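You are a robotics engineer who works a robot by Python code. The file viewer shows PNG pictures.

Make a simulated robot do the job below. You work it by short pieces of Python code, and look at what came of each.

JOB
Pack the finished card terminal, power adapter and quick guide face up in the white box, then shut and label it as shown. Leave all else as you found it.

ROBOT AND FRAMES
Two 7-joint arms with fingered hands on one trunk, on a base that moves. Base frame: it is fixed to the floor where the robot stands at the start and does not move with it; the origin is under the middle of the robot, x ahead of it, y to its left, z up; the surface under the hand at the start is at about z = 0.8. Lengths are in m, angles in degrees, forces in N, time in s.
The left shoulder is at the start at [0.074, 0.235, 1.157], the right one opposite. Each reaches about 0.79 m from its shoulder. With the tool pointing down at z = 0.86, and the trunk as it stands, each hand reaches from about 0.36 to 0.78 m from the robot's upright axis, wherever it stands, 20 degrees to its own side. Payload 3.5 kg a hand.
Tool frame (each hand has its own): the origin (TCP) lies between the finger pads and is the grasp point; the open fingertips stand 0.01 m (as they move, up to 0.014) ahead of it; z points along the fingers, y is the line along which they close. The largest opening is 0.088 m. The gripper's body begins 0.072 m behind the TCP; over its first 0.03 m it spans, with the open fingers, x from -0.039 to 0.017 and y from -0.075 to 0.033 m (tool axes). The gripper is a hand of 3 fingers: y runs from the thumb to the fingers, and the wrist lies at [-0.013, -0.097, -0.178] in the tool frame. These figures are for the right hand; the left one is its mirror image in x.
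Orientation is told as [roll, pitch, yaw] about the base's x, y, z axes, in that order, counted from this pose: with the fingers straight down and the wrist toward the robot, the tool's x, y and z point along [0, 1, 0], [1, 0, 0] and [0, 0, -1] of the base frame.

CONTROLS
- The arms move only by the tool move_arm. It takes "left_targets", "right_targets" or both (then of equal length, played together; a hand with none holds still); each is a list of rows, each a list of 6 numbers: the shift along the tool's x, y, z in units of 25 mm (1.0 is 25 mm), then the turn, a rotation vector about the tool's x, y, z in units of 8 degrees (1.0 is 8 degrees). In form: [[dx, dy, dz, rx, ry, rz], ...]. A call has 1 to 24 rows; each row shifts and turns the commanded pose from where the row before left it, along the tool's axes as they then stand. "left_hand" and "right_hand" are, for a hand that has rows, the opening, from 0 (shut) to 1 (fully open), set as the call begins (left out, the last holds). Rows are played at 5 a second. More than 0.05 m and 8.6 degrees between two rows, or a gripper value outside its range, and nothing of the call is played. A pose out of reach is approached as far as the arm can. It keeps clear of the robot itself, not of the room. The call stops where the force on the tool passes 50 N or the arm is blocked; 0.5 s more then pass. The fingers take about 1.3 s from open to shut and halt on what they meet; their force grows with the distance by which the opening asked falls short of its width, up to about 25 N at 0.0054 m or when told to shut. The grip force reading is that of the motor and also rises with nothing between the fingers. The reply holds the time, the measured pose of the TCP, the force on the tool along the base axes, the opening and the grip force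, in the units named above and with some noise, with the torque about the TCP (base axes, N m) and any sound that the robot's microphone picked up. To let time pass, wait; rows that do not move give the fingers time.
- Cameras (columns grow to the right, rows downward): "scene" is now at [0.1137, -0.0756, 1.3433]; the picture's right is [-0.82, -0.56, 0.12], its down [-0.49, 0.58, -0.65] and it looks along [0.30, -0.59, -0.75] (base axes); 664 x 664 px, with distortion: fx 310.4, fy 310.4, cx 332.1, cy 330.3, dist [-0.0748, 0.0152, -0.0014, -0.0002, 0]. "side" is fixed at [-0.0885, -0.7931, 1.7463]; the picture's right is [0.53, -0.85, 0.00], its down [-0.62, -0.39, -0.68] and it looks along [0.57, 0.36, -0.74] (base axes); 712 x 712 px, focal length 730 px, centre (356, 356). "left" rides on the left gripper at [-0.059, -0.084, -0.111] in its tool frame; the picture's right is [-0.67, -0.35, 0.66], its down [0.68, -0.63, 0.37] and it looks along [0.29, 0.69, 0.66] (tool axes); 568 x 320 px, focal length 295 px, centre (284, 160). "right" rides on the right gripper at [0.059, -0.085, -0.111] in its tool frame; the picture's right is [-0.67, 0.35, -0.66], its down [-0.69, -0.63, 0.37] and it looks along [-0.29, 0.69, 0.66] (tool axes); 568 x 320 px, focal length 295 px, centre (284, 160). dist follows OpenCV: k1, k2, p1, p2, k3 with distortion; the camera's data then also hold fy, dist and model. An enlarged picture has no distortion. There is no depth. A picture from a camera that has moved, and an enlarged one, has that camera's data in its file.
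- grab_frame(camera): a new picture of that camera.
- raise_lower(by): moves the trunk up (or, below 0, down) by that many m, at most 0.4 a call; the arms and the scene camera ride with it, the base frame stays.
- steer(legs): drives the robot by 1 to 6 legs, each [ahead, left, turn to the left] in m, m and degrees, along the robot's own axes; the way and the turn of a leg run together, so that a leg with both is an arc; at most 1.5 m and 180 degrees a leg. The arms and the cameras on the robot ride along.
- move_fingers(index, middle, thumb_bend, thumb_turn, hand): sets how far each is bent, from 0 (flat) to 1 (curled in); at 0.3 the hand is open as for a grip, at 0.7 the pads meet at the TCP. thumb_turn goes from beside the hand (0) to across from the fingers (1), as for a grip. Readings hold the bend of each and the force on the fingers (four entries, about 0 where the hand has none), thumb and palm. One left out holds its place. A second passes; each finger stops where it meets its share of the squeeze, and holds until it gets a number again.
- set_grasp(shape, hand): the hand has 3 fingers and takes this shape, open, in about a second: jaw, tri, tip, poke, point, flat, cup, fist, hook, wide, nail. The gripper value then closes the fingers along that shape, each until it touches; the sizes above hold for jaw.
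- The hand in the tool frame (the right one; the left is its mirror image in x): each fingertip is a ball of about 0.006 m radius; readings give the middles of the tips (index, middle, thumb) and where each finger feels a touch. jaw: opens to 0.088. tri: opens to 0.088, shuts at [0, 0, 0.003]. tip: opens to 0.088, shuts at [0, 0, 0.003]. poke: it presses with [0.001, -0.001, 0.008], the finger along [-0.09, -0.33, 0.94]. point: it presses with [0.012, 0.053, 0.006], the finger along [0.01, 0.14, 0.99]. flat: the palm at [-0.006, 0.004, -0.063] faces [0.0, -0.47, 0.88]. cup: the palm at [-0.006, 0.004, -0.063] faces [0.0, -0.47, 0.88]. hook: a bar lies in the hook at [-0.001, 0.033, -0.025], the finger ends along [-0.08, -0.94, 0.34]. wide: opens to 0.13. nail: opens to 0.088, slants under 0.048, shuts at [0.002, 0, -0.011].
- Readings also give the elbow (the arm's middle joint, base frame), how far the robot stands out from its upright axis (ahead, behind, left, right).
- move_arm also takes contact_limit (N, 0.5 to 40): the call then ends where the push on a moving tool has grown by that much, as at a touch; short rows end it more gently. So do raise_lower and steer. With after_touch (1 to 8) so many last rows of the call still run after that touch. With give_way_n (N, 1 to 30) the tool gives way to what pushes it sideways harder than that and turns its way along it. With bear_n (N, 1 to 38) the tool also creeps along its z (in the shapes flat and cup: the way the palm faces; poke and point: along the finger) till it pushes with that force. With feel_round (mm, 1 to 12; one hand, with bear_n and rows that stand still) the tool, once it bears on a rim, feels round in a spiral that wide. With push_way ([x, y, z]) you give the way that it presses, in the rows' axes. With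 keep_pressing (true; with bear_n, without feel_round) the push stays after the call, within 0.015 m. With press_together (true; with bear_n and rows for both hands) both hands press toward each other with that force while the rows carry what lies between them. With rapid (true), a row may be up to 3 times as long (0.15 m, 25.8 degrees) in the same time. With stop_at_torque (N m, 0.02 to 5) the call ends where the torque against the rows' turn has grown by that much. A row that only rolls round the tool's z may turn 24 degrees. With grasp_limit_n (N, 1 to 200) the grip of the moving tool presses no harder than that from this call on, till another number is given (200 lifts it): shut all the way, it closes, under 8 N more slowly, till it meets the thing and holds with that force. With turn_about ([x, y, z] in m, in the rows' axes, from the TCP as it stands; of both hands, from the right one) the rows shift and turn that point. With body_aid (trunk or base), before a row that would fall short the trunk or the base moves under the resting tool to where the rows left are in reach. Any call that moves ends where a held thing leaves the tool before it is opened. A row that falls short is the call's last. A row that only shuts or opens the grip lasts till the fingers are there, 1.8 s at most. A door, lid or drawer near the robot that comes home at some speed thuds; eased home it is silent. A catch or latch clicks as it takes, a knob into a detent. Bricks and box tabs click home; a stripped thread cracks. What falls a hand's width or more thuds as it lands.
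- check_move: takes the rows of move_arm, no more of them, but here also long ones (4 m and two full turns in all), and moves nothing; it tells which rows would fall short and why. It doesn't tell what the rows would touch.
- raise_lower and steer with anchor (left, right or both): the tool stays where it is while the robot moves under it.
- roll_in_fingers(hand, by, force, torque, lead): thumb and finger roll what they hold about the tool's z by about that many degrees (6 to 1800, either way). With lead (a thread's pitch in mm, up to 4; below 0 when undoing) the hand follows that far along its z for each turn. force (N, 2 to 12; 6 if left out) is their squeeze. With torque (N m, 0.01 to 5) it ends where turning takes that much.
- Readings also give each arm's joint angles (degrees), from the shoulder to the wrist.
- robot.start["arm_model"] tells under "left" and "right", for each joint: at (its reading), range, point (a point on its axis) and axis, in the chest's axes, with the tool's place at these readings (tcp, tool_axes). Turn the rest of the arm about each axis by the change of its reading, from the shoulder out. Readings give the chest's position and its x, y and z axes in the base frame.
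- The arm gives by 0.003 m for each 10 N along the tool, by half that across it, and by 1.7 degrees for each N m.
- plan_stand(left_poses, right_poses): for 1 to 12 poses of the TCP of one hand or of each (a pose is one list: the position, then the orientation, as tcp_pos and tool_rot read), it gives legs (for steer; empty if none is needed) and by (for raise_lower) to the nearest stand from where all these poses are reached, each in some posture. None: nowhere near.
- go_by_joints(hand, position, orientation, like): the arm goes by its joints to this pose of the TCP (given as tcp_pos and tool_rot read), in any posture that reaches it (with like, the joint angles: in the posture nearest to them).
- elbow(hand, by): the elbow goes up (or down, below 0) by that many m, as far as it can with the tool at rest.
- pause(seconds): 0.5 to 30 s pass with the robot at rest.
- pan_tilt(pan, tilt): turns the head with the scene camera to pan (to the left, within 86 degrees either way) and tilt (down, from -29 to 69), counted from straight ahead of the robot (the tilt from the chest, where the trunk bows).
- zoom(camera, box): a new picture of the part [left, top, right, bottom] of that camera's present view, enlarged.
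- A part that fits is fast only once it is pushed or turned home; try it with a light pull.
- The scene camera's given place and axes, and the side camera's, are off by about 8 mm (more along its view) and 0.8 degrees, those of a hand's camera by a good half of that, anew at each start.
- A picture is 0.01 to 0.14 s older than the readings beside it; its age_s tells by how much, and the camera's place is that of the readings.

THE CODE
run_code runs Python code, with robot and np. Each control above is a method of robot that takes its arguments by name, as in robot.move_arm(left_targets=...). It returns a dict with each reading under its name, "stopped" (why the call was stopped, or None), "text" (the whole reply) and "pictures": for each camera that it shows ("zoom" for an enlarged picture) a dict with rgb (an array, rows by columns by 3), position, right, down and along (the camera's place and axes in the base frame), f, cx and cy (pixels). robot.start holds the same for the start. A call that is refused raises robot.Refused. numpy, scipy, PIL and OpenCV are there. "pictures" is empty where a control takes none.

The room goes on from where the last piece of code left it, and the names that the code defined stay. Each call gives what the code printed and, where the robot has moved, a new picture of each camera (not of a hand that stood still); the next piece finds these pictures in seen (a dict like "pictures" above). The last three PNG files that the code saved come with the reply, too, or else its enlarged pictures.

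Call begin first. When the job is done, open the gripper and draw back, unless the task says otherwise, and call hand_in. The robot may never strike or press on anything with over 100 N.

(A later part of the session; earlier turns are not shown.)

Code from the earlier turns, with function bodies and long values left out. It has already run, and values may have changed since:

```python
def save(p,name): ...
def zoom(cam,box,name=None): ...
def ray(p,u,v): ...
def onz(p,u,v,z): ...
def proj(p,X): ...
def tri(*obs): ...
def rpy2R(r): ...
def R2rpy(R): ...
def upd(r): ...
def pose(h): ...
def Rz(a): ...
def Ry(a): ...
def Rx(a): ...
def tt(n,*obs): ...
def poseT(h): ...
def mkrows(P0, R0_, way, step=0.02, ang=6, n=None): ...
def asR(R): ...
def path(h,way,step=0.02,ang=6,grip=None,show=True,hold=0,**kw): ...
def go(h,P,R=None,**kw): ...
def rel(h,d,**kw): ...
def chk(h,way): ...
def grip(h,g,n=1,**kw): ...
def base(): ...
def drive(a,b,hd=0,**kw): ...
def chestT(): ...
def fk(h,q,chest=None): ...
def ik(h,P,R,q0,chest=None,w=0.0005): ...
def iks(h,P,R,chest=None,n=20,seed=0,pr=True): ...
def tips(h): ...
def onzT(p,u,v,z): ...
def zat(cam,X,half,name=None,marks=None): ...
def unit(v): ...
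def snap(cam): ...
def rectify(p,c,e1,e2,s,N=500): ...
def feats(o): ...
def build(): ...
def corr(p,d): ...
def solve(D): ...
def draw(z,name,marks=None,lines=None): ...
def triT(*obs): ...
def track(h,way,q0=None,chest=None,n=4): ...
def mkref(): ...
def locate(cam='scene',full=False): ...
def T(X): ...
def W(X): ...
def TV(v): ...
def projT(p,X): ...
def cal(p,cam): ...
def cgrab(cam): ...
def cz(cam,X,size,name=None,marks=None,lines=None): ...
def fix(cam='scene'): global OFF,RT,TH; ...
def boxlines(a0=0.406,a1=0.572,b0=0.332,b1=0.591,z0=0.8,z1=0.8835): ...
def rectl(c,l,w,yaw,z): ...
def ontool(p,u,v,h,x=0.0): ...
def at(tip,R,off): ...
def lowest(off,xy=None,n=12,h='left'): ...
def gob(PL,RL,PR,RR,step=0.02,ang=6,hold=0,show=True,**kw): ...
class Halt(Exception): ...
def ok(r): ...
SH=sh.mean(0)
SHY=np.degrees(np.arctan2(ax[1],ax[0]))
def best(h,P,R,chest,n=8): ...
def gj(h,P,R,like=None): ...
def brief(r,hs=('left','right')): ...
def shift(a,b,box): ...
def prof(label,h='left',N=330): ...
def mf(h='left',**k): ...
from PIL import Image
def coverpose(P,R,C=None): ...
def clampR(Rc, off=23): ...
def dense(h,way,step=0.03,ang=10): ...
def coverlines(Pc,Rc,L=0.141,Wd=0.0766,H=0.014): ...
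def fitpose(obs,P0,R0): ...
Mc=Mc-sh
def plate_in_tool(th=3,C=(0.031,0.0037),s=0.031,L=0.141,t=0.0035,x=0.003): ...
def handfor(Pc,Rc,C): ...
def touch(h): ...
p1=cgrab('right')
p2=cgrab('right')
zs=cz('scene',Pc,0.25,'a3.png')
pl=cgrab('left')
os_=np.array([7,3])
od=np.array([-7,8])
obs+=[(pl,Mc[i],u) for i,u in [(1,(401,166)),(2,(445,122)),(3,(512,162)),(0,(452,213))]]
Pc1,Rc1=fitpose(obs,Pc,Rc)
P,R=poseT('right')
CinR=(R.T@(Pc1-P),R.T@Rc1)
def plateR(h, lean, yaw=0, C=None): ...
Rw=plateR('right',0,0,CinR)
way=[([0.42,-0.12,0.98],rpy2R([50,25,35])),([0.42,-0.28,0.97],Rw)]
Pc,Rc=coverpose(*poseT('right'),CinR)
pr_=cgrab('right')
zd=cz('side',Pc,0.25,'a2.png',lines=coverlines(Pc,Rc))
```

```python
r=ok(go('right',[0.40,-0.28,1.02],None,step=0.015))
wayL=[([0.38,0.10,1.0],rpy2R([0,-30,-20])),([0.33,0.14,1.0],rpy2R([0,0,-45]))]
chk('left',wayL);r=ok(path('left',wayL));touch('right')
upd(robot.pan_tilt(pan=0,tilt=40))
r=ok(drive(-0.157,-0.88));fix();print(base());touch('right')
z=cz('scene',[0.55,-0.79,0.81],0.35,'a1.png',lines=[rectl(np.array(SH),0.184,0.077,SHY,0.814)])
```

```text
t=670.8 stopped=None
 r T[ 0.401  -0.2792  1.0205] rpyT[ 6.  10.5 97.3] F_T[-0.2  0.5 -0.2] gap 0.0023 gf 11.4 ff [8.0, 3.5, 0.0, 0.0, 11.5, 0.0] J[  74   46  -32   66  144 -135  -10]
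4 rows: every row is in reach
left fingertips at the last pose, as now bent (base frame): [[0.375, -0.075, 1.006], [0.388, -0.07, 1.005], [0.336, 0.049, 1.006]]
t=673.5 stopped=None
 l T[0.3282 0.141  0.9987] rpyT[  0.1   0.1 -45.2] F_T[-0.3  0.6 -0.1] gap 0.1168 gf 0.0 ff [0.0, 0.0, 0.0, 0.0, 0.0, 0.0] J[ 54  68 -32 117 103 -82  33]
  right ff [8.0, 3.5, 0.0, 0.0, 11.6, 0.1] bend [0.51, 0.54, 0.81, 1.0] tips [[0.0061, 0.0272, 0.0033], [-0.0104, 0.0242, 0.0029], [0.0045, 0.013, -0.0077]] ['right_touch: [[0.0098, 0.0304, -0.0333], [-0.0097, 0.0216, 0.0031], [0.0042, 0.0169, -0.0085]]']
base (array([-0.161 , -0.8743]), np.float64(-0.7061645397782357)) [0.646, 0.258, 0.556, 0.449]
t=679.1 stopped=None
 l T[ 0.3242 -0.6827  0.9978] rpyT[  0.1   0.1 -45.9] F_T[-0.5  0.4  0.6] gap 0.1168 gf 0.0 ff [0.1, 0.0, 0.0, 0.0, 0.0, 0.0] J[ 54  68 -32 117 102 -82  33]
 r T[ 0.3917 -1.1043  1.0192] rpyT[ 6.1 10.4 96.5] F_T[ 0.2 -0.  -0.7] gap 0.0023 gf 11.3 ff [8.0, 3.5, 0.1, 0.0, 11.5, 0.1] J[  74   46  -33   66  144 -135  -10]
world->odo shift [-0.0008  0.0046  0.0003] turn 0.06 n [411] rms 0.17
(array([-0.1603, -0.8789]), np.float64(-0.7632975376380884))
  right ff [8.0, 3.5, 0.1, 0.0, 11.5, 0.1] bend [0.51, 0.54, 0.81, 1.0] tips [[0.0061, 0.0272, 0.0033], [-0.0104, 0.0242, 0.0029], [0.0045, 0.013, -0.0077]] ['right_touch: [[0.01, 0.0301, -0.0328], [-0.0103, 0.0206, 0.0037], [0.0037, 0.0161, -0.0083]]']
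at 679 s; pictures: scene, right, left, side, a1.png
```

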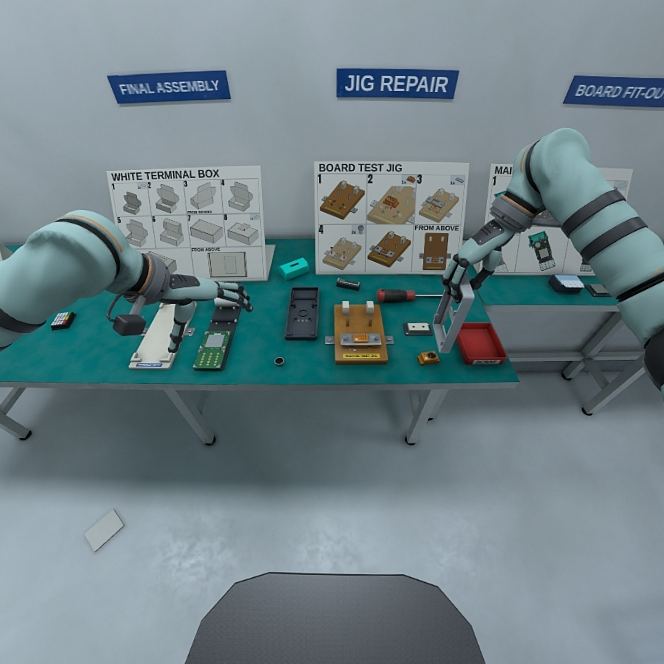

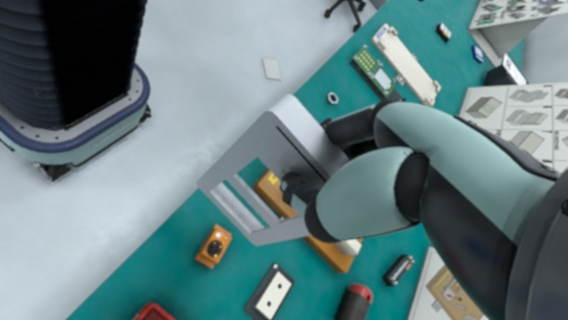

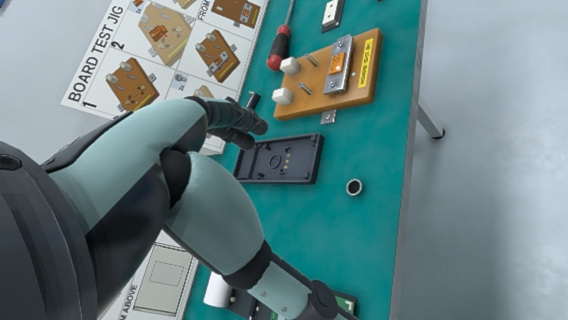

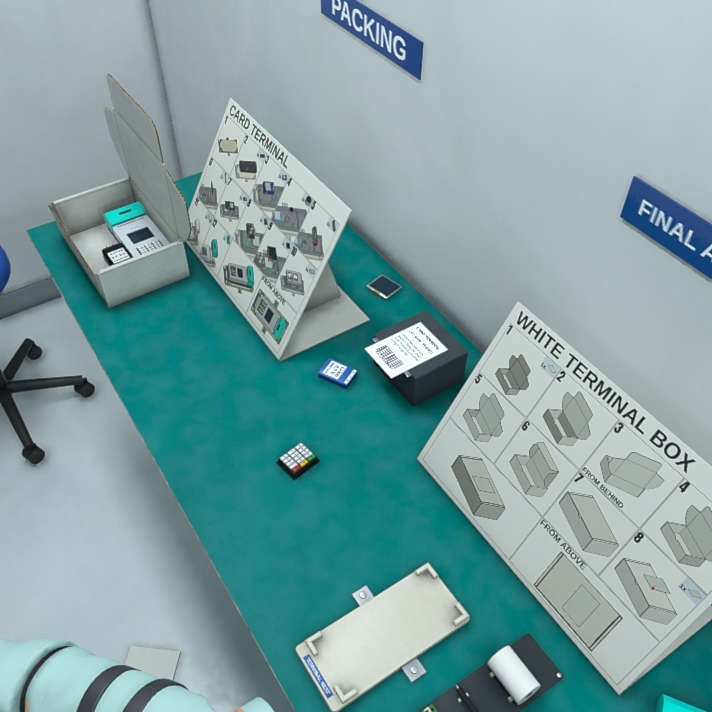

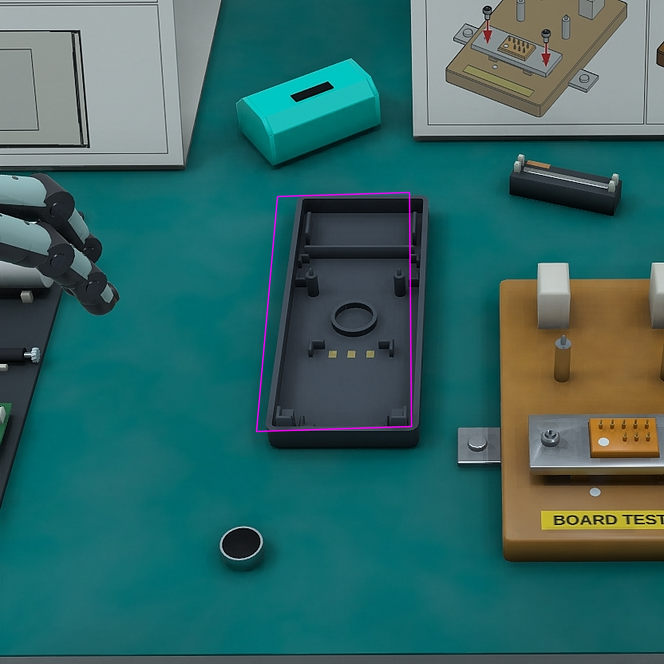

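```python
c=np.array([onzT(z,u,v,0.815) for u,v in [(270,429),(420,428),(429,197),(299,198)]]);print(c)
SH2=c.mean(0);ax=(c[2]+c[3]-c[0]-c[1])/2;SHY2=np.degrees(np.arctan2(ax[1],ax[0]));print(SH2,SHY2,np.linalg.norm(ax),SH,SHY)
r=ok(go('right',poseT('right')[0]+[-0.08,0,0],None,step=0.015))
r=ok(drive(-0.02,-0.90));fix();print(base());touch('right')
Rg=rpy2R([0,0,-90+SHY2]);Pg=np.r_[SH2[:2],0.811]
way=[([0.50,-0.76,0.95],Rg),(Pg+[0,0,0.06],Rg)]
chk('left',way+[(Pg,Rg)]);track('left',dense('left',way+[(Pg,Rg)],0.06,20))
```

```text
[[ 0.4785 -0.7632  0.815 ]
 [ 0.4793 -0.8376  0.815 ]
 [ 0.6601 -0.8362  0.815 ]
 [ 0.659  -0.7607  0.815 ]]
[ 0.5692 -0.7994  0.815 ] 0.6175824519550989 0.18066258763568271 [ 0.5718 -0.7902  0.814 ] 2.691285605941563
t=680.6 stopped=None
 r T[ 0.3112 -1.1092  1.0204] rpyT[ 5.9 10.4 96.4] F_T[ 1.1 -0.2  0.3] gap 0.0023 gf 11.7 ff [8.0, 3.4, 0.0, 0.0, 11.5, 0.0] J[  64   57  -31   93  147 -126   -2]
base (array([-0.0131, -0.9013]), np.float64(0.03670246236190877)) [0.565, 0.263, 0.555, 0.512]
t=682.8 stopped=None
 l T[ 0.4694 -0.705   0.9995] rpyT[  0.1   0.1 -45.3] F_T[ 0.3  0.  -1.3] gap 0.1168 gf 0.1 ff [0.0, 0.0, 0.0, 0.1, 0.0, 0.0] J[ 54  68 -32 117 102 -82  33]
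 r T[ 0.4587 -1.1253  1.0209] rpyT[ 6.  10.4 97.2] F_T[ 0.3 -0.3 -0.5] gap 0.0023 gf 11.2 ff [8.1, 3.5, 0.1, 0.0, 11.4, 0.0] J[  64   57  -31   93  147 -126   -2]
world->odo shift [-0.0011  0.      0.0002] turn -0.0 n [255] rms 0.19
(array([-0.012 , -0.9013]), np.float64(0.040637514654150664))
  right ff [8.1, 3.5, 0.1, 0.0, 11.4, 0.0] bend [0.51, 0.54, 0.81, 1.0] tips [[0.0061, 0.0272, 0.0033], [-0.0104, 0.0242, 0.0029], [0.0045, 0.013, -0.0077]] ['right_touch: [[0.0103, 0.0304, -0.0329], [-0.0099, 0.0212, 0.003], [0.0036, 0.0164, -0.0084]]']
5 rows: every row is in reach
left fingertips at the last pose, as now bent (base frame): [[0.145, -1.015, 0.817], [0.158, -1.021, 0.816], [0.203, -0.9, 0.817]]
[ 0.48  -0.723  0.983] [ 56  62 -35 109 109 -82  14] err 0.000 margin 35 elbow [ 0.246  -0.4376  1.0869]
[ 0.49  -0.742  0.966] [ 58  56 -37 100 117 -87  -3] err 0.000 margin 44 elbow [ 0.2667 -0.4622  1.0738]
[ 0.5  -0.76  0.95] [ 62  49 -40  90 125 -93 -18] err 0.000 margin 39 elbow [ 0.2889 -0.4916  1.0683]
[ 0.535 -0.78   0.91 ] [ 63  41 -42  77 120 -91 -25] err 0.000 margin 44 elbow [ 0.306  -0.5294  1.0523]
[ 0.569 -0.799  0.871] [ 66  32 -43  60 117 -89 -36] err 0.000 margin 47 elbow [ 0.3229 -0.5761  1.0458]
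[ 0.569 -0.799  0.811] [ 63  28 -43  51 114 -84 -45] err 0.000 margin 49 elbow [ 0.317  -0.5941  1.0226]
at 683 s; pictures: scene, right, left, side, 927_zoom.png
```

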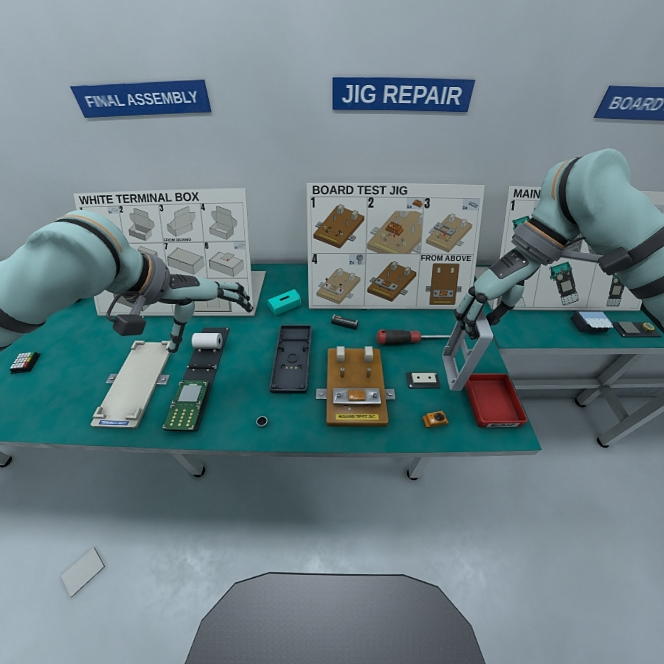

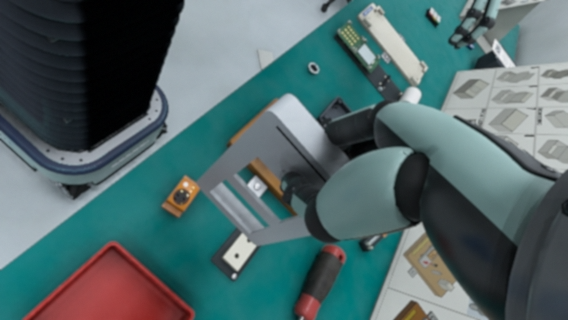

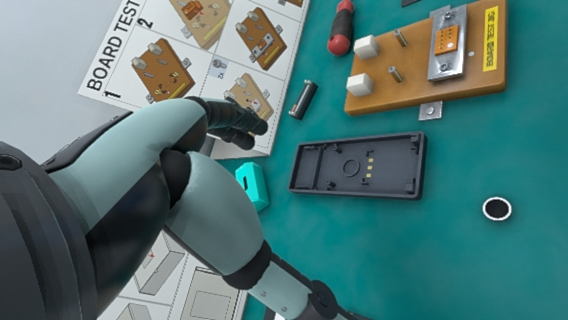

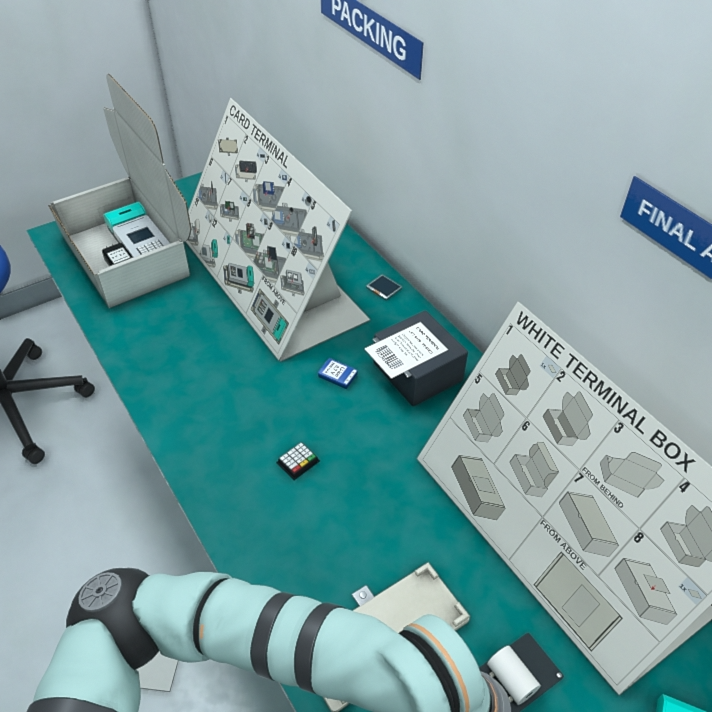

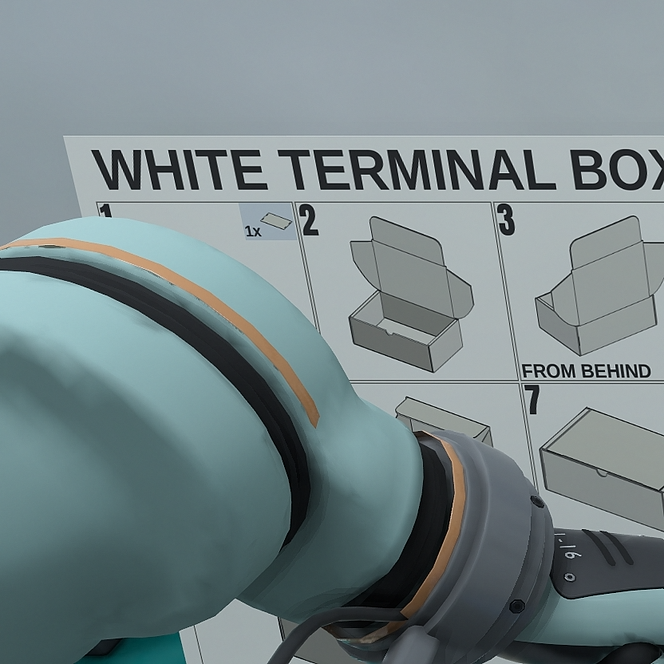

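```python
r=ok(path('left',way,grip=0.78))
z=cz('scene',[0.57,-0.79,0.83],0.28,'a1.png',marks=tips('left'),lines=[rectl(SH2,0.181,0.075,SHY2,0.815)])
r=ok(go('left',Pg+[0,0,0.0],Rg,step=0.008,contact_limit=6));touch('left')
z=cz('scene',[0.57,-0.79,0.83],0.28,'a2.png',marks=tips('left'),lines=[rectl(SH2,0.181,0.075,SHY2,0.815)])
```

```text
t=686.2 stopped=None
 l T[ 0.5702 -0.8016  0.8716] rpyT[  0.1   0.  -89.3] F_T[-0.3  0.5  0.5] gap 0.0990 gf 0.0 ff [0.0, 0.0, 0.0, 0.1, 0.1, 0.0] J[ 65  31 -39  61 115 -92 -34]
t=689.0 stopped=None
 l T[ 0.5684 -0.7976  0.8087] rpyT[  0.1   0.  -89.3] F_T[ 1.  -0.7 -0.3] gap 0.0990 gf 0.0 ff [0.0, 0.0, 0.0, 0.0, 0.0, 0.0] J[ 61  27 -39  54 110 -87 -43]
  left ff [0.0, 0.0, 0.0, 0.0, 0.0, 0.0] bend [0.26, 0.26, 0.08, 0.98] tips [[-0.0046, 0.0569, -0.0009], [0.0091, 0.0567, -0.0002], [0.0, -0.0568, -0.0021]] []
at 689 s; pictures: scene, left, side, a1.png, a2.png
```

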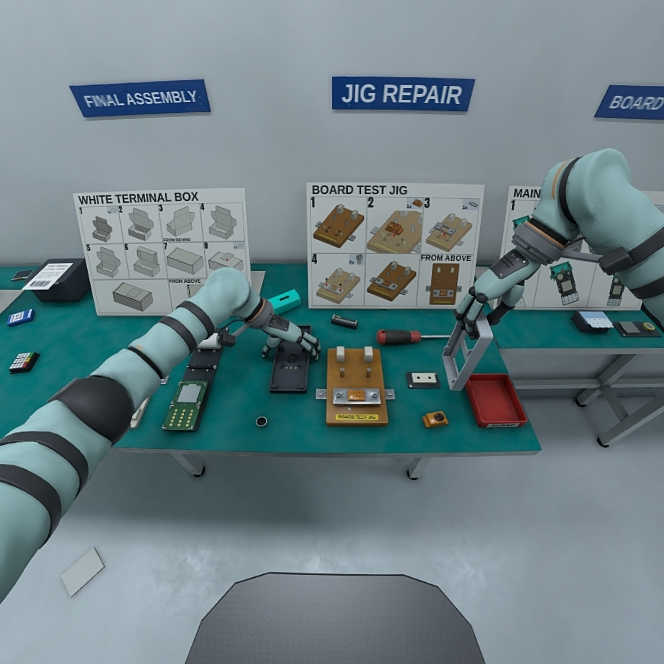

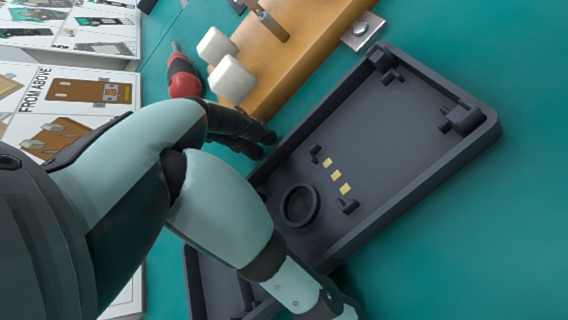

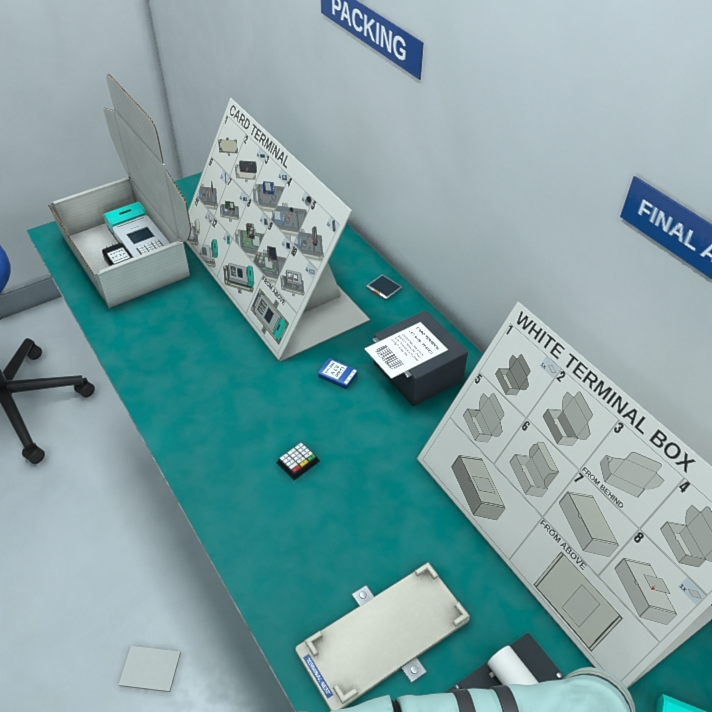

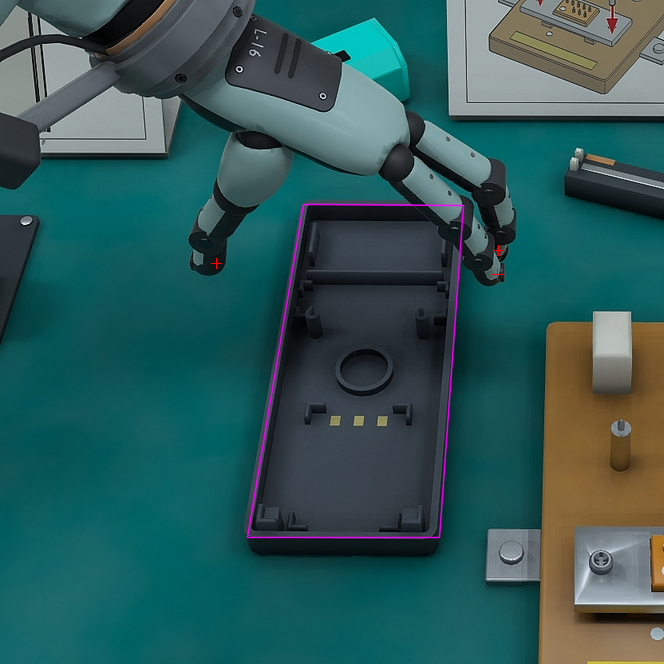

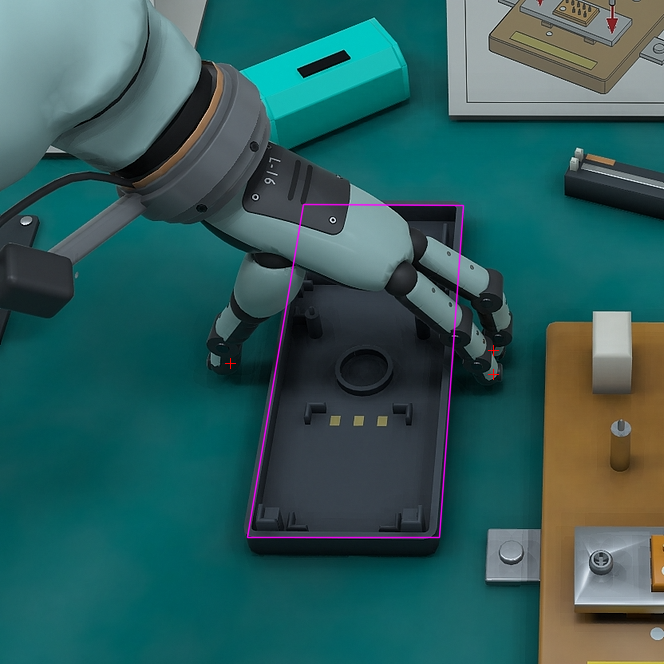

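```python
r=ok(go('left',Pg+[0,-0.003,0.001],Rg,step=0.003))
r=grip('left',0.0,n=10,grasp_limit_n=10);touch('left');touch('right')
PSg,RSg=poseT('left');ps0=cgrab('left')
r=ok(rel('left',[0,0,0.015],step=0.005,hold=3));touch('left')
z=cz('scene',[0.57,-0.79,0.83],0.28,'a2.png',lines=[rectl(SH2,0.181,0.075,SHY2,0.83)])
```

```text
t=690.4 stopped=None
 l T[ 0.5685 -0.8007  0.8111] rpyT[  0.1   0.1 -89.3] F_T[0.3 0.1 0.6] gap 0.0990 gf 0.0 ff [0.1, 0.0, 0.0, 0.1, 0.1, 0.0] J[ 61  27 -39  54 110 -87 -42]
t=693.5 stopped=None
 l T[ 0.5685 -0.8008  0.8113] rpyT[  0.1   0.  -89.3] F_T[ 0.  -0.5  0.8] gap 0.0733 gf 9.9 ff [6.0, 4.3, 0.1, 0.1, 10.4, 0.0] J[ 61  27 -39  54 110 -87 -42]
  left ff [6.0, 4.3, 0.1, 0.1, 10.4, 0.0] bend [0.39, 0.39, 0.35, 0.98] tips [[-0.0056, 0.0403, 0.0039], [0.0091, 0.04, 0.0035], [0.0008, -0.0442, 0.0032]] ['left_touch: [[-0.0048, 0.0349, 0.004], [0.0084, 0.0367, 0.0028], [-0.0001, -0.0391, -0.0019]]']
  right ff [7.9, 3.5, 0.1, 0.0, 11.4, 0.1] bend [0.51, 0.54, 0.81, 1.0] tips [[0.0061, 0.0272, 0.0033], [-0.0104, 0.0242, 0.0029], [0.0045, 0.013, -0.0077]] ['right_touch: [[0.0098, 0.0296, -0.0332], [-0.0104, 0.021, 0.0029], [0.0035, 0.0172, -0.009]]']
t=694.8 stopped=None
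 l T[ 0.5679 -0.8013  0.8265] rpyT[ -0.6   0.1 -89.9] F_T[-0.9 -0.2 -0.2] gap 0.0733 gf 10.2 ff [6.0, 4.3, 0.1, 0.0, 10.3, 0.0] J[ 62  28 -39  55 112 -89 -40]
  left ff [6.0, 4.3, 0.1, 0.0, 10.3, 0.0] bend [0.39, 0.39, 0.35, 0.98] tips [[-0.0056, 0.0403, 0.0039], [0.0091, 0.04, 0.0035], [0.0008, -0.0442, 0.0032]] ['left_touch: [[-0.0047, 0.0359, 0.0042], [0.0095, 0.0367, 0.0033], [0.0004, -0.0398, -0.0018]]']
at 695 s; pictures: scene, left, side, a2.png
```

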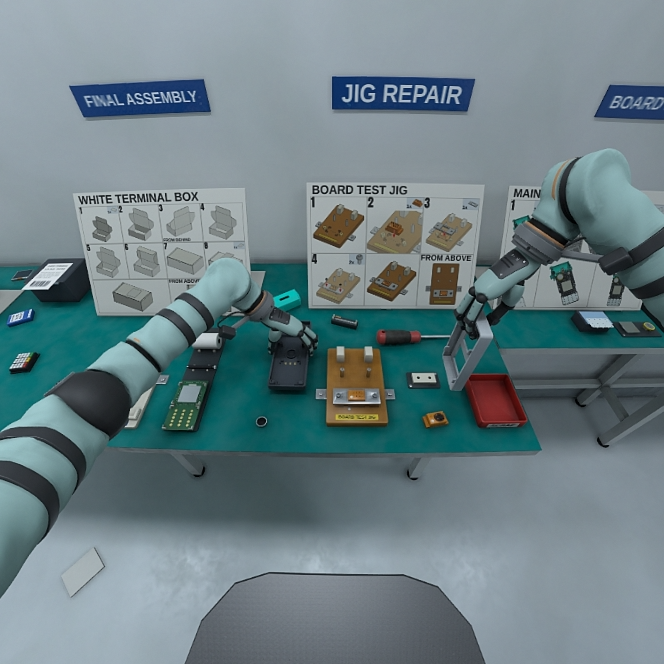

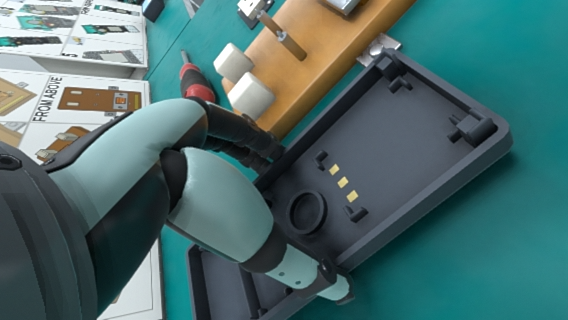

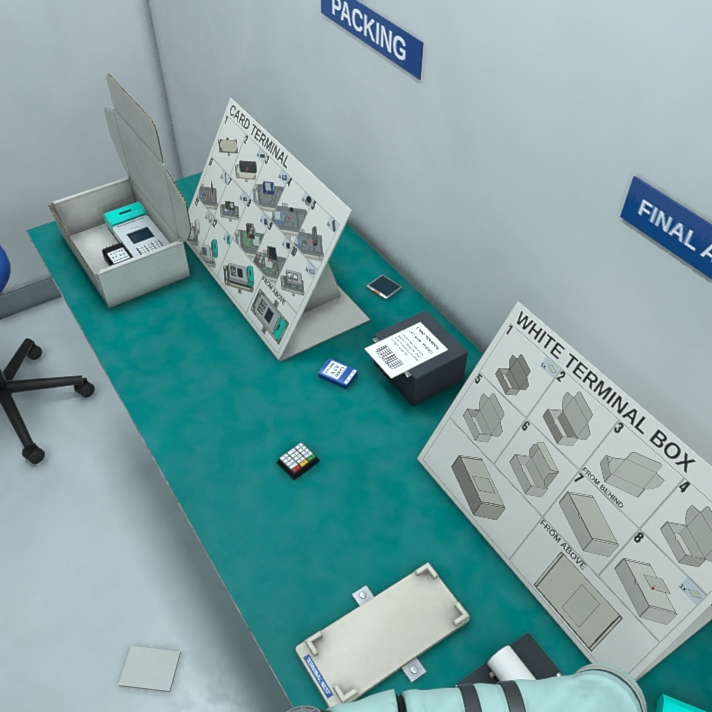

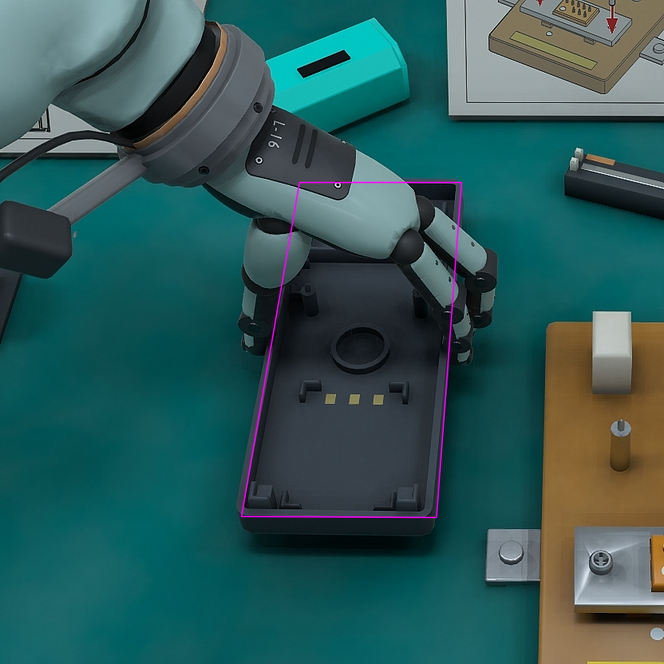

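```python
SinL=(RSg.T@(np.r_[SH2[:2]+[0,0.001],0.8]-PSg),RSg.T@Rz(SHY2))
r=ok(path('left',[([0.56,-0.80,0.90],None),([0.47,-0.74,0.90],rpy2R([0,0,-90]))],step=0.015));touch('left')
r=ok(drive(-0.05,-0.48));fix();print(base());touch('left');touch('right')
r=ok(go('left',[0.383,-0.30,0.83],rpy2R([0,0,-90]),step=0.012))
z=cz('scene',[0.38,-0.30,0.81],0.3,'a2.png',lines=[[[0.351,-0.5,0.8],[0.351,-0.1,0.8]]])
```

```text
t=698.0 stopped=None
 l T[ 0.4723 -0.7422  0.8978] rpyT[  0.1  -0.1 -89.7] F_T[-0.5 -0.2 -1.3] gap 0.0733 gf 10.1 ff [6.1, 4.1, 0.1, 0.1, 10.1, 0.0] J[ 50  50 -35  96 119 -92 -21]
  left ff [6.1, 4.1, 0.1, 0.1, 10.1, 0.0] bend [0.39, 0.39, 0.35, 0.98] tips [[-0.0056, 0.0403, 0.0039], [0.0091, 0.04, 0.0035], [0.0008, -0.0442, 0.0032]] ['left_touch: [[-0.0053, 0.0359, 0.0046], [0.0087, 0.0366, 0.0025], [0.0, -0.0397, -0.0014]]']
base (array([-0.0504, -0.4701]), np.float64(-0.45936248534584934)) [0.567, 0.263, 0.501, 0.515]
t=700.8 stopped=None
 l T[ 0.4369 -0.3188  0.8979] rpyT[  0.6   0.  -90.1] F_T[-0.2  0.5 -1.4] gap 0.0738 gf 10.0 ff [5.3, 4.6, 0.0, 0.0, 9.7, 0.0] J[ 50  50 -35  96 119 -91 -21]
 r T[ 0.423  -0.7027  1.0196] rpyT[ 6.1 10.3 96.9] F_T[-0.  -0.4 -0.3] gap 0.0023 gf 11.9 ff [8.0, 3.5, 0.0, 0.0, 11.5, 0.0] J[  64   57  -31   93  147 -126   -2]
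world->odo shift [ 0.001  -0.0017  0.0002] turn -0.07 n [386, 585] rms 0.18
(array([-0.0513, -0.4683]), np.float64(-0.39086293666129635))
  left ff [5.3, 4.6, 0.0, 0.0, 9.7, 0.0] bend [0.39, 0.39, 0.35, 0.99] tips [[-0.0056, 0.0403, 0.0039], [0.0091, 0.04, 0.0035], [0.0011, -0.0456, 0.0028]] ['left_touch: [[-0.0047, 0.0362, 0.0019], [0.0087, 0.0364, 0.0032], [0.001, -0.0395, -0.0021]]']
  right ff [8.0, 3.5, 0.0, 0.0, 11.5, 0.0] bend [0.51, 0.54, 0.81, 1.0] tips [[0.0061, 0.0272, 0.0033], [-0.0104, 0.0242, 0.0029], [0.0045, 0.013, -0.0077]] ['right_touch: [[0.0103, 0.03, -0.0325], [-0.0107, 0.0212, 0.0029], [0.0035, 0.0173, -0.009]]']
t=702.9 stopped=None
 l T[ 0.3831 -0.296   0.8306] rpyT[  0.1   0.  -90. ] F_T[ 0.3  0.  -0.7] gap 0.0712 gf 9.7 ff [5.2, 4.2, 0.1, 0.0, 9.3, 0.0] J[ 36  52 -34 104 111 -84 -26]
at 703 s; pictures: scene, right, left, side, a2.png
```

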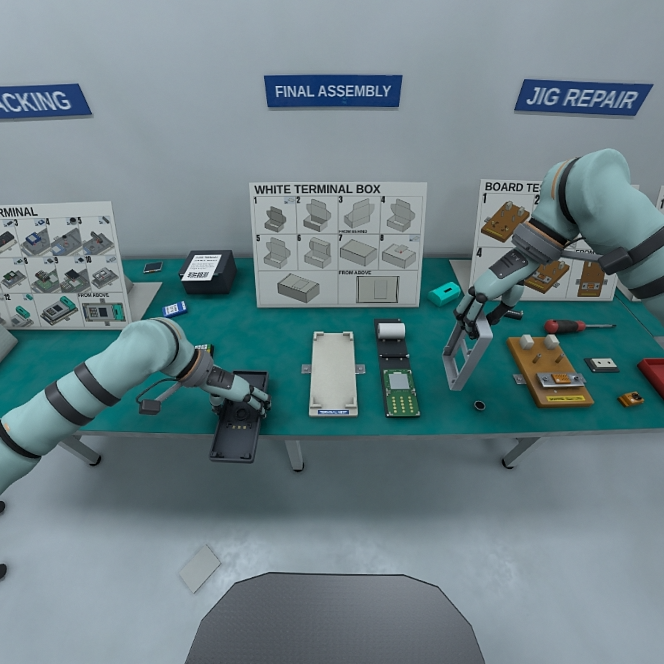

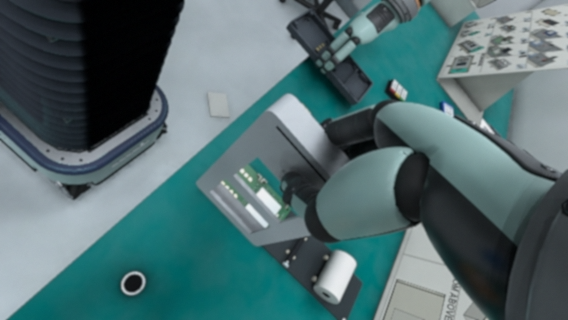

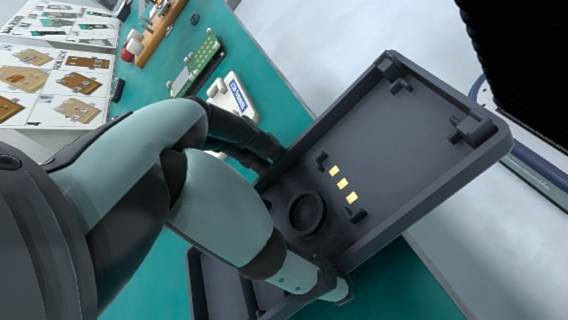

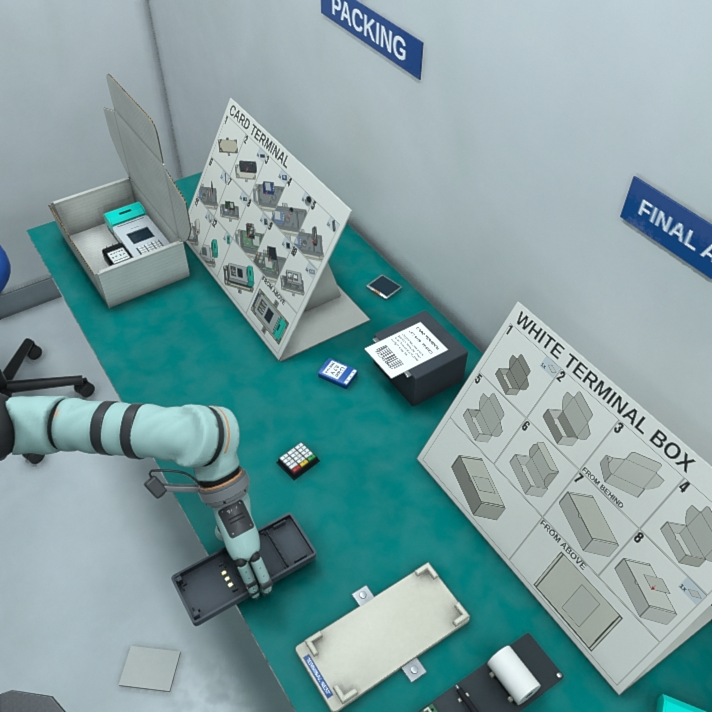

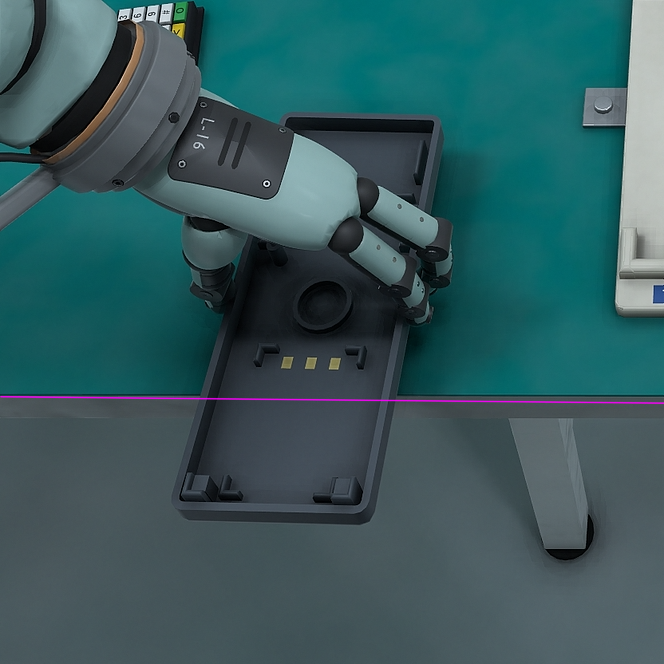

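```python
r=go('left',[0.387,-0.298,0.8105],rpy2R([0,0,-90]),step=0.004,contact_limit=3);touch('left')
assert poseT('left')[0][2]<0.8135
r=ok(grip('left',0.8,n=7))
r=ok(rel('left',[0,0,0.09],step=0.015))
zs=cz('scene',[0.38,-0.30,0.81],0.26,'a1.png');zd=cz('side',[0.38,-0.30,0.81],0.26,'a2.png')
```

```text
t=704.9 stopped=stopped in row 6 (left hand): the force on the tool changed by as much as was asked; the commanded pose now lies on the row's line, as far along as the tool got
 l T[ 0.3851 -0.3002  0.8129] rpyT[  0.1  -0.1 -90. ] F_T[ 0.2 -0.1  0.6] gap 0.0717 gf 10.1 ff [5.2, 4.0, 0.1, 0.0, 9.4, 0.0] J[ 36  50 -34 101 109 -84 -29]
  left ff [5.2, 4.0, 0.1, 0.0, 9.4, 0.0] bend [0.39, 0.39, 0.37, 0.98] tips [[-0.0056, 0.0403, 0.0039], [0.0091, 0.04, 0.0035], [0.0003, -0.0442, 0.0018]] ['left_touch: [[-0.0052, 0.0358, 0.0029], [0.0087, 0.036, 0.0034], [0.0002, -0.0405, -0.0009]]']
t=708.7 stopped=None
 l T[ 0.3847 -0.2996  0.8107] rpyT[  0.1   0.  -90. ] F_T[-0.   0.1 -0.2] gap 0.1027 gf 0.1 ff [0.1, 0.1, 0.0, 0.0, 0.1, 0.1] J[ 36  50 -34 101 109 -83 -29]
t=710.3 stopped=None
 l T[ 0.3886 -0.2982  0.9014] rpyT[  0.2   0.  -90. ] F_T[0.3 0.1 0.3] gap 0.1027 gf 0.1 ff [0.0, 0.0, 0.0, 0.0, 0.1, 0.1] J[ 44  58 -33 108 120 -88 -18]
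at 710 s; pictures: scene, left, side, a1.png, a2.png
```

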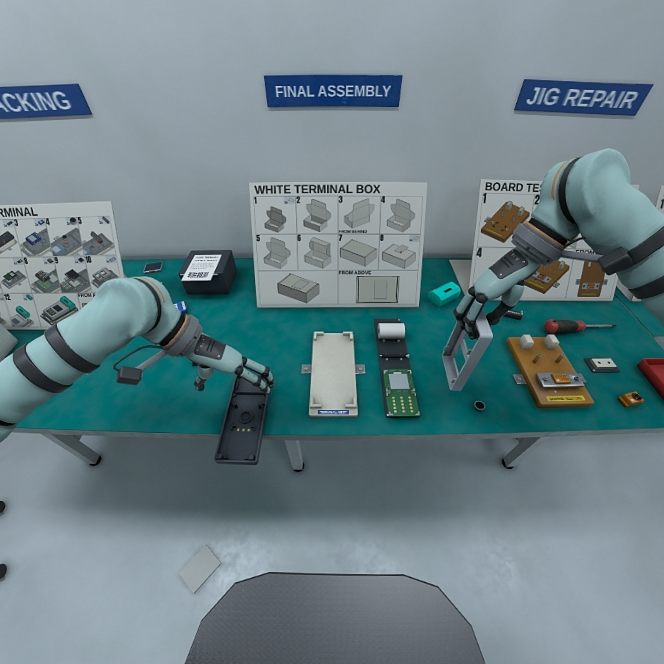

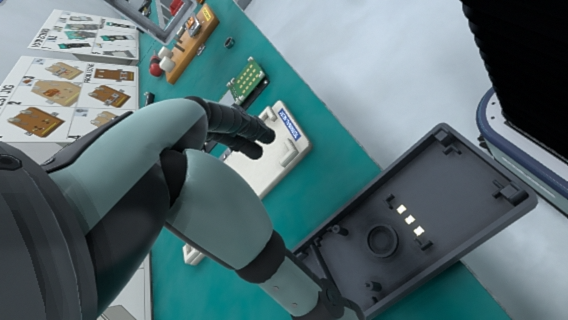

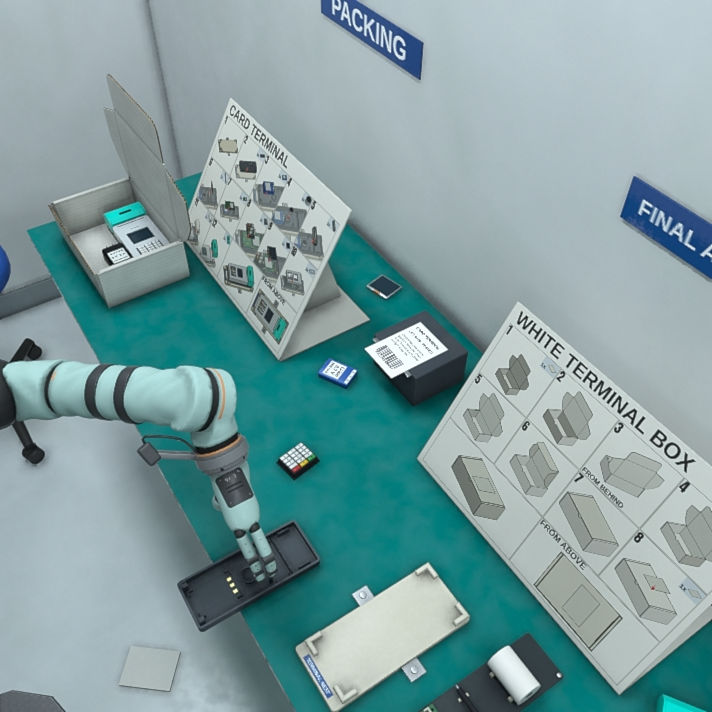

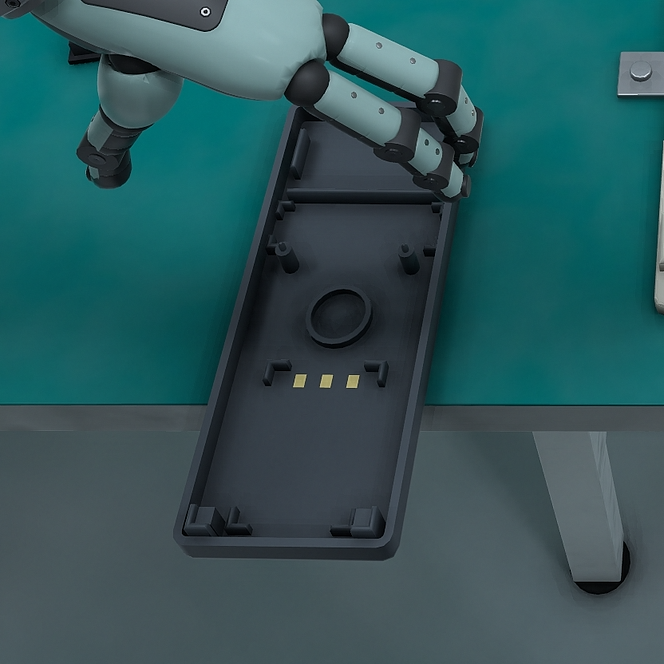

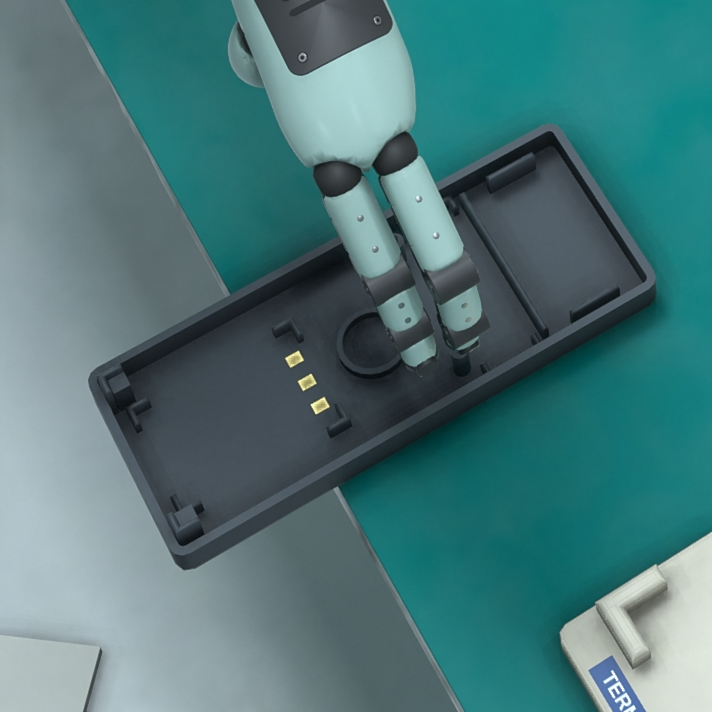

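```python
c=np.array([onzT(zd,u,v,0.8145) for u,v in [(86,374),(179,561),(660,284),(553,120)]]);print(c)
c2=np.array([onzT(zs,u,v,0.8145) for u,v in [(172,545),(394,547)]]);print(c2)
SE=c.mean(0);ax=(c[2]+c[3]-c[0]-c[1])/2;SEY=np.degrees(np.arctan2(ax[1],ax[0]));print(SE,SEY,np.linalg.norm(ax))
RS=Rz(SEY)@np.diag([1,-1,-1.]);PS=np.r_[SE[:2],0.8]   # plate frame: ex to the far end, ez out of the flat face
pads=np.array([onzT(zd,u,v,0.803) for u,v in [(294,358),(307,382),(320,405)]]);Ms=(pads-PS)@RS;print(Ms)
ring=(onzT(zd,370,344,0.806)-PS)@RS;print(ring)
th=9;c_,s_=np.cos(np.radians(th)),np.sin(np.radians(th));d=np.array([0,s_,c_]);n=np.array([0,c_,-s_])
LS=0.184;SinT=(np.array([-0.002,0.009,-0.0335])+d*LS/2,np.c_[d,np.cross(-n,d),-n])
PLc,RLc=handfor(PS,RS,SinT);print(PLc,R2rpy(RLc))
r=ok(drive(-0.19,-0.50));fix();print(base())
way=[([0.27,-0.27,0.95],rpy2R([0,0,-45])),([0.24,-0.29,0.90],rpy2R([0,-45,0])),(PLc+[-0.08,0,0.02],RLc)]
chk('left',way+[(PLc,RLc)]);track('left',dense('left',way+[(PLc,RLc)],0.06,15))
```

```text
[[ 0.298  -0.258   0.8145]
 [ 0.2978 -0.3345  0.8145]
 [ 0.4809 -0.3348  0.8145]
 [ 0.4811 -0.2582  0.8145]]
[[ 0.296  -0.2586  0.8145]
 [ 0.2962 -0.3349  0.8145]]
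[ 0.3895 -0.2964  0.8145] -0.09463440361711588 0.18311563977912124
[[-0.0276 -0.0111 -0.003 ]
 [-0.0277 -0.0008 -0.003 ]
 [-0.0276  0.0092 -0.003 ]]
[-0.0033 -0.0002 -0.006 ]
[ 0.3291 -0.2943  0.7859] [  0.     -81.      -0.0946]
base (array([-0.1855, -0.5003]), np.float64(-0.39086293666129635)) [0.567, 0.255, 0.536, 0.512]
t=712.2 stopped=None
 l T[ 0.2534 -0.3296  0.9006] rpyT[  0.1   0.  -90. ] F_T[-0.5  0.2  0.4] gap 0.1027 gf 0.0 ff [0.0, 0.0, 0.0, 0.0, 0.1, 0.0] J[ 44  57 -33 108 120 -88 -18]
 r T[ 0.2904 -0.7302  1.0194] rpyT[ 6.1 10.4 97. ] F_T[0.6 0.3 0.1] gap 0.0023 gf 11.2 ff [7.9, 3.4, 0.0, 0.1, 11.4, 0.0] J[  64   57  -31   93  147 -126   -2]
world->odo shift [ 0.0015  0.0004 -0.0003] turn 0.0 n [401, 676] rms 0.16
(array([-0.187 , -0.5008]), np.float64(-0.3950115536889349))
8 rows: every row is in reach
left fingertips at the last pose, as now bent (base frame): [[0.18, -0.411, 0.843], [0.187, -0.399, 0.844], [0.165, -0.399, 0.729]]
[ 0.258 -0.31   0.917] [ 41  62 -30 113 112 -81  -6] err 0.000 margin 31 elbow [ 0.0338 -0.0246  1.0461]
[ 0.264 -0.29   0.934] [ 39  67 -27 117 105 -77   9] err 0.000 margin 27 elbow [ 0.0176 -0.0089  1.0613]
[ 0.27 -0.27  0.95] [ 38  71 -25 121  98 -76  26] err 0.000 margin 23 elbow [0.0056 0.0027 1.0781]
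[ 0.264 -0.274  0.94 ] [ 26  68 -18 129  78 -69  36] err 0.000 margin 15 elbow [-0.0276  0.0061  1.0475]
[ 0.258 -0.278  0.93 ] [ 15  60 -13 136  57 -69  45] err 0.000 margin 8 elbow [-0.0631 -0.0077  0.9973]
[ 0.252 -0.282  0.92 ] [  6  48 -12 140  35 -67  49] err 0.000 margin 4 elbow [-0.1055 -0.0421  0.9418]
[ 0.246 -0.286  0.91 ] [ -3  35 -15 140  11 -60  50] err 0.000 margin 4 elbow [-0.1531 -0.0917  0.8994]
[ 0.24 -0.29  0.9 ] [-10  23 -18 137 -17 -49  56] err 0.000 margin 7 elbow [-0.1981 -0.149   0.8758]
[ 0.243 -0.291  0.869] [-16  13 -16 125 -64 -19  78] err 0.000 margin 19 elbow [-0.2356 -0.2026  0.8702]
[ 0.246 -0.293  0.837] [ -10   25  -27  109 -104  -44  138] err 0.000 margin 34 elbow [-0.2003 -0.1467  0.8772]
[ 0.249 -0.294  0.806] [  -3   24  -33   90 -114  -68  164] err 0.000 margin 8 elbow [-0.1638 -0.1539  0.8682]
[ 0.289 -0.294  0.796] [   4   22  -32   82 -113  -68  166] err 0.000 margin 6 elbow [-0.1266 -0.1641  0.863 ]
[ 0.329 -0.294  0.786] [  11   20  -32   72 -112  -69  170] err 0.000 margin 2 elbow [-0.0862 -0.1757  0.8627]
at 712 s; pictures: scene, right, left, side, 963_zoom.png, 964_zoom.png
```

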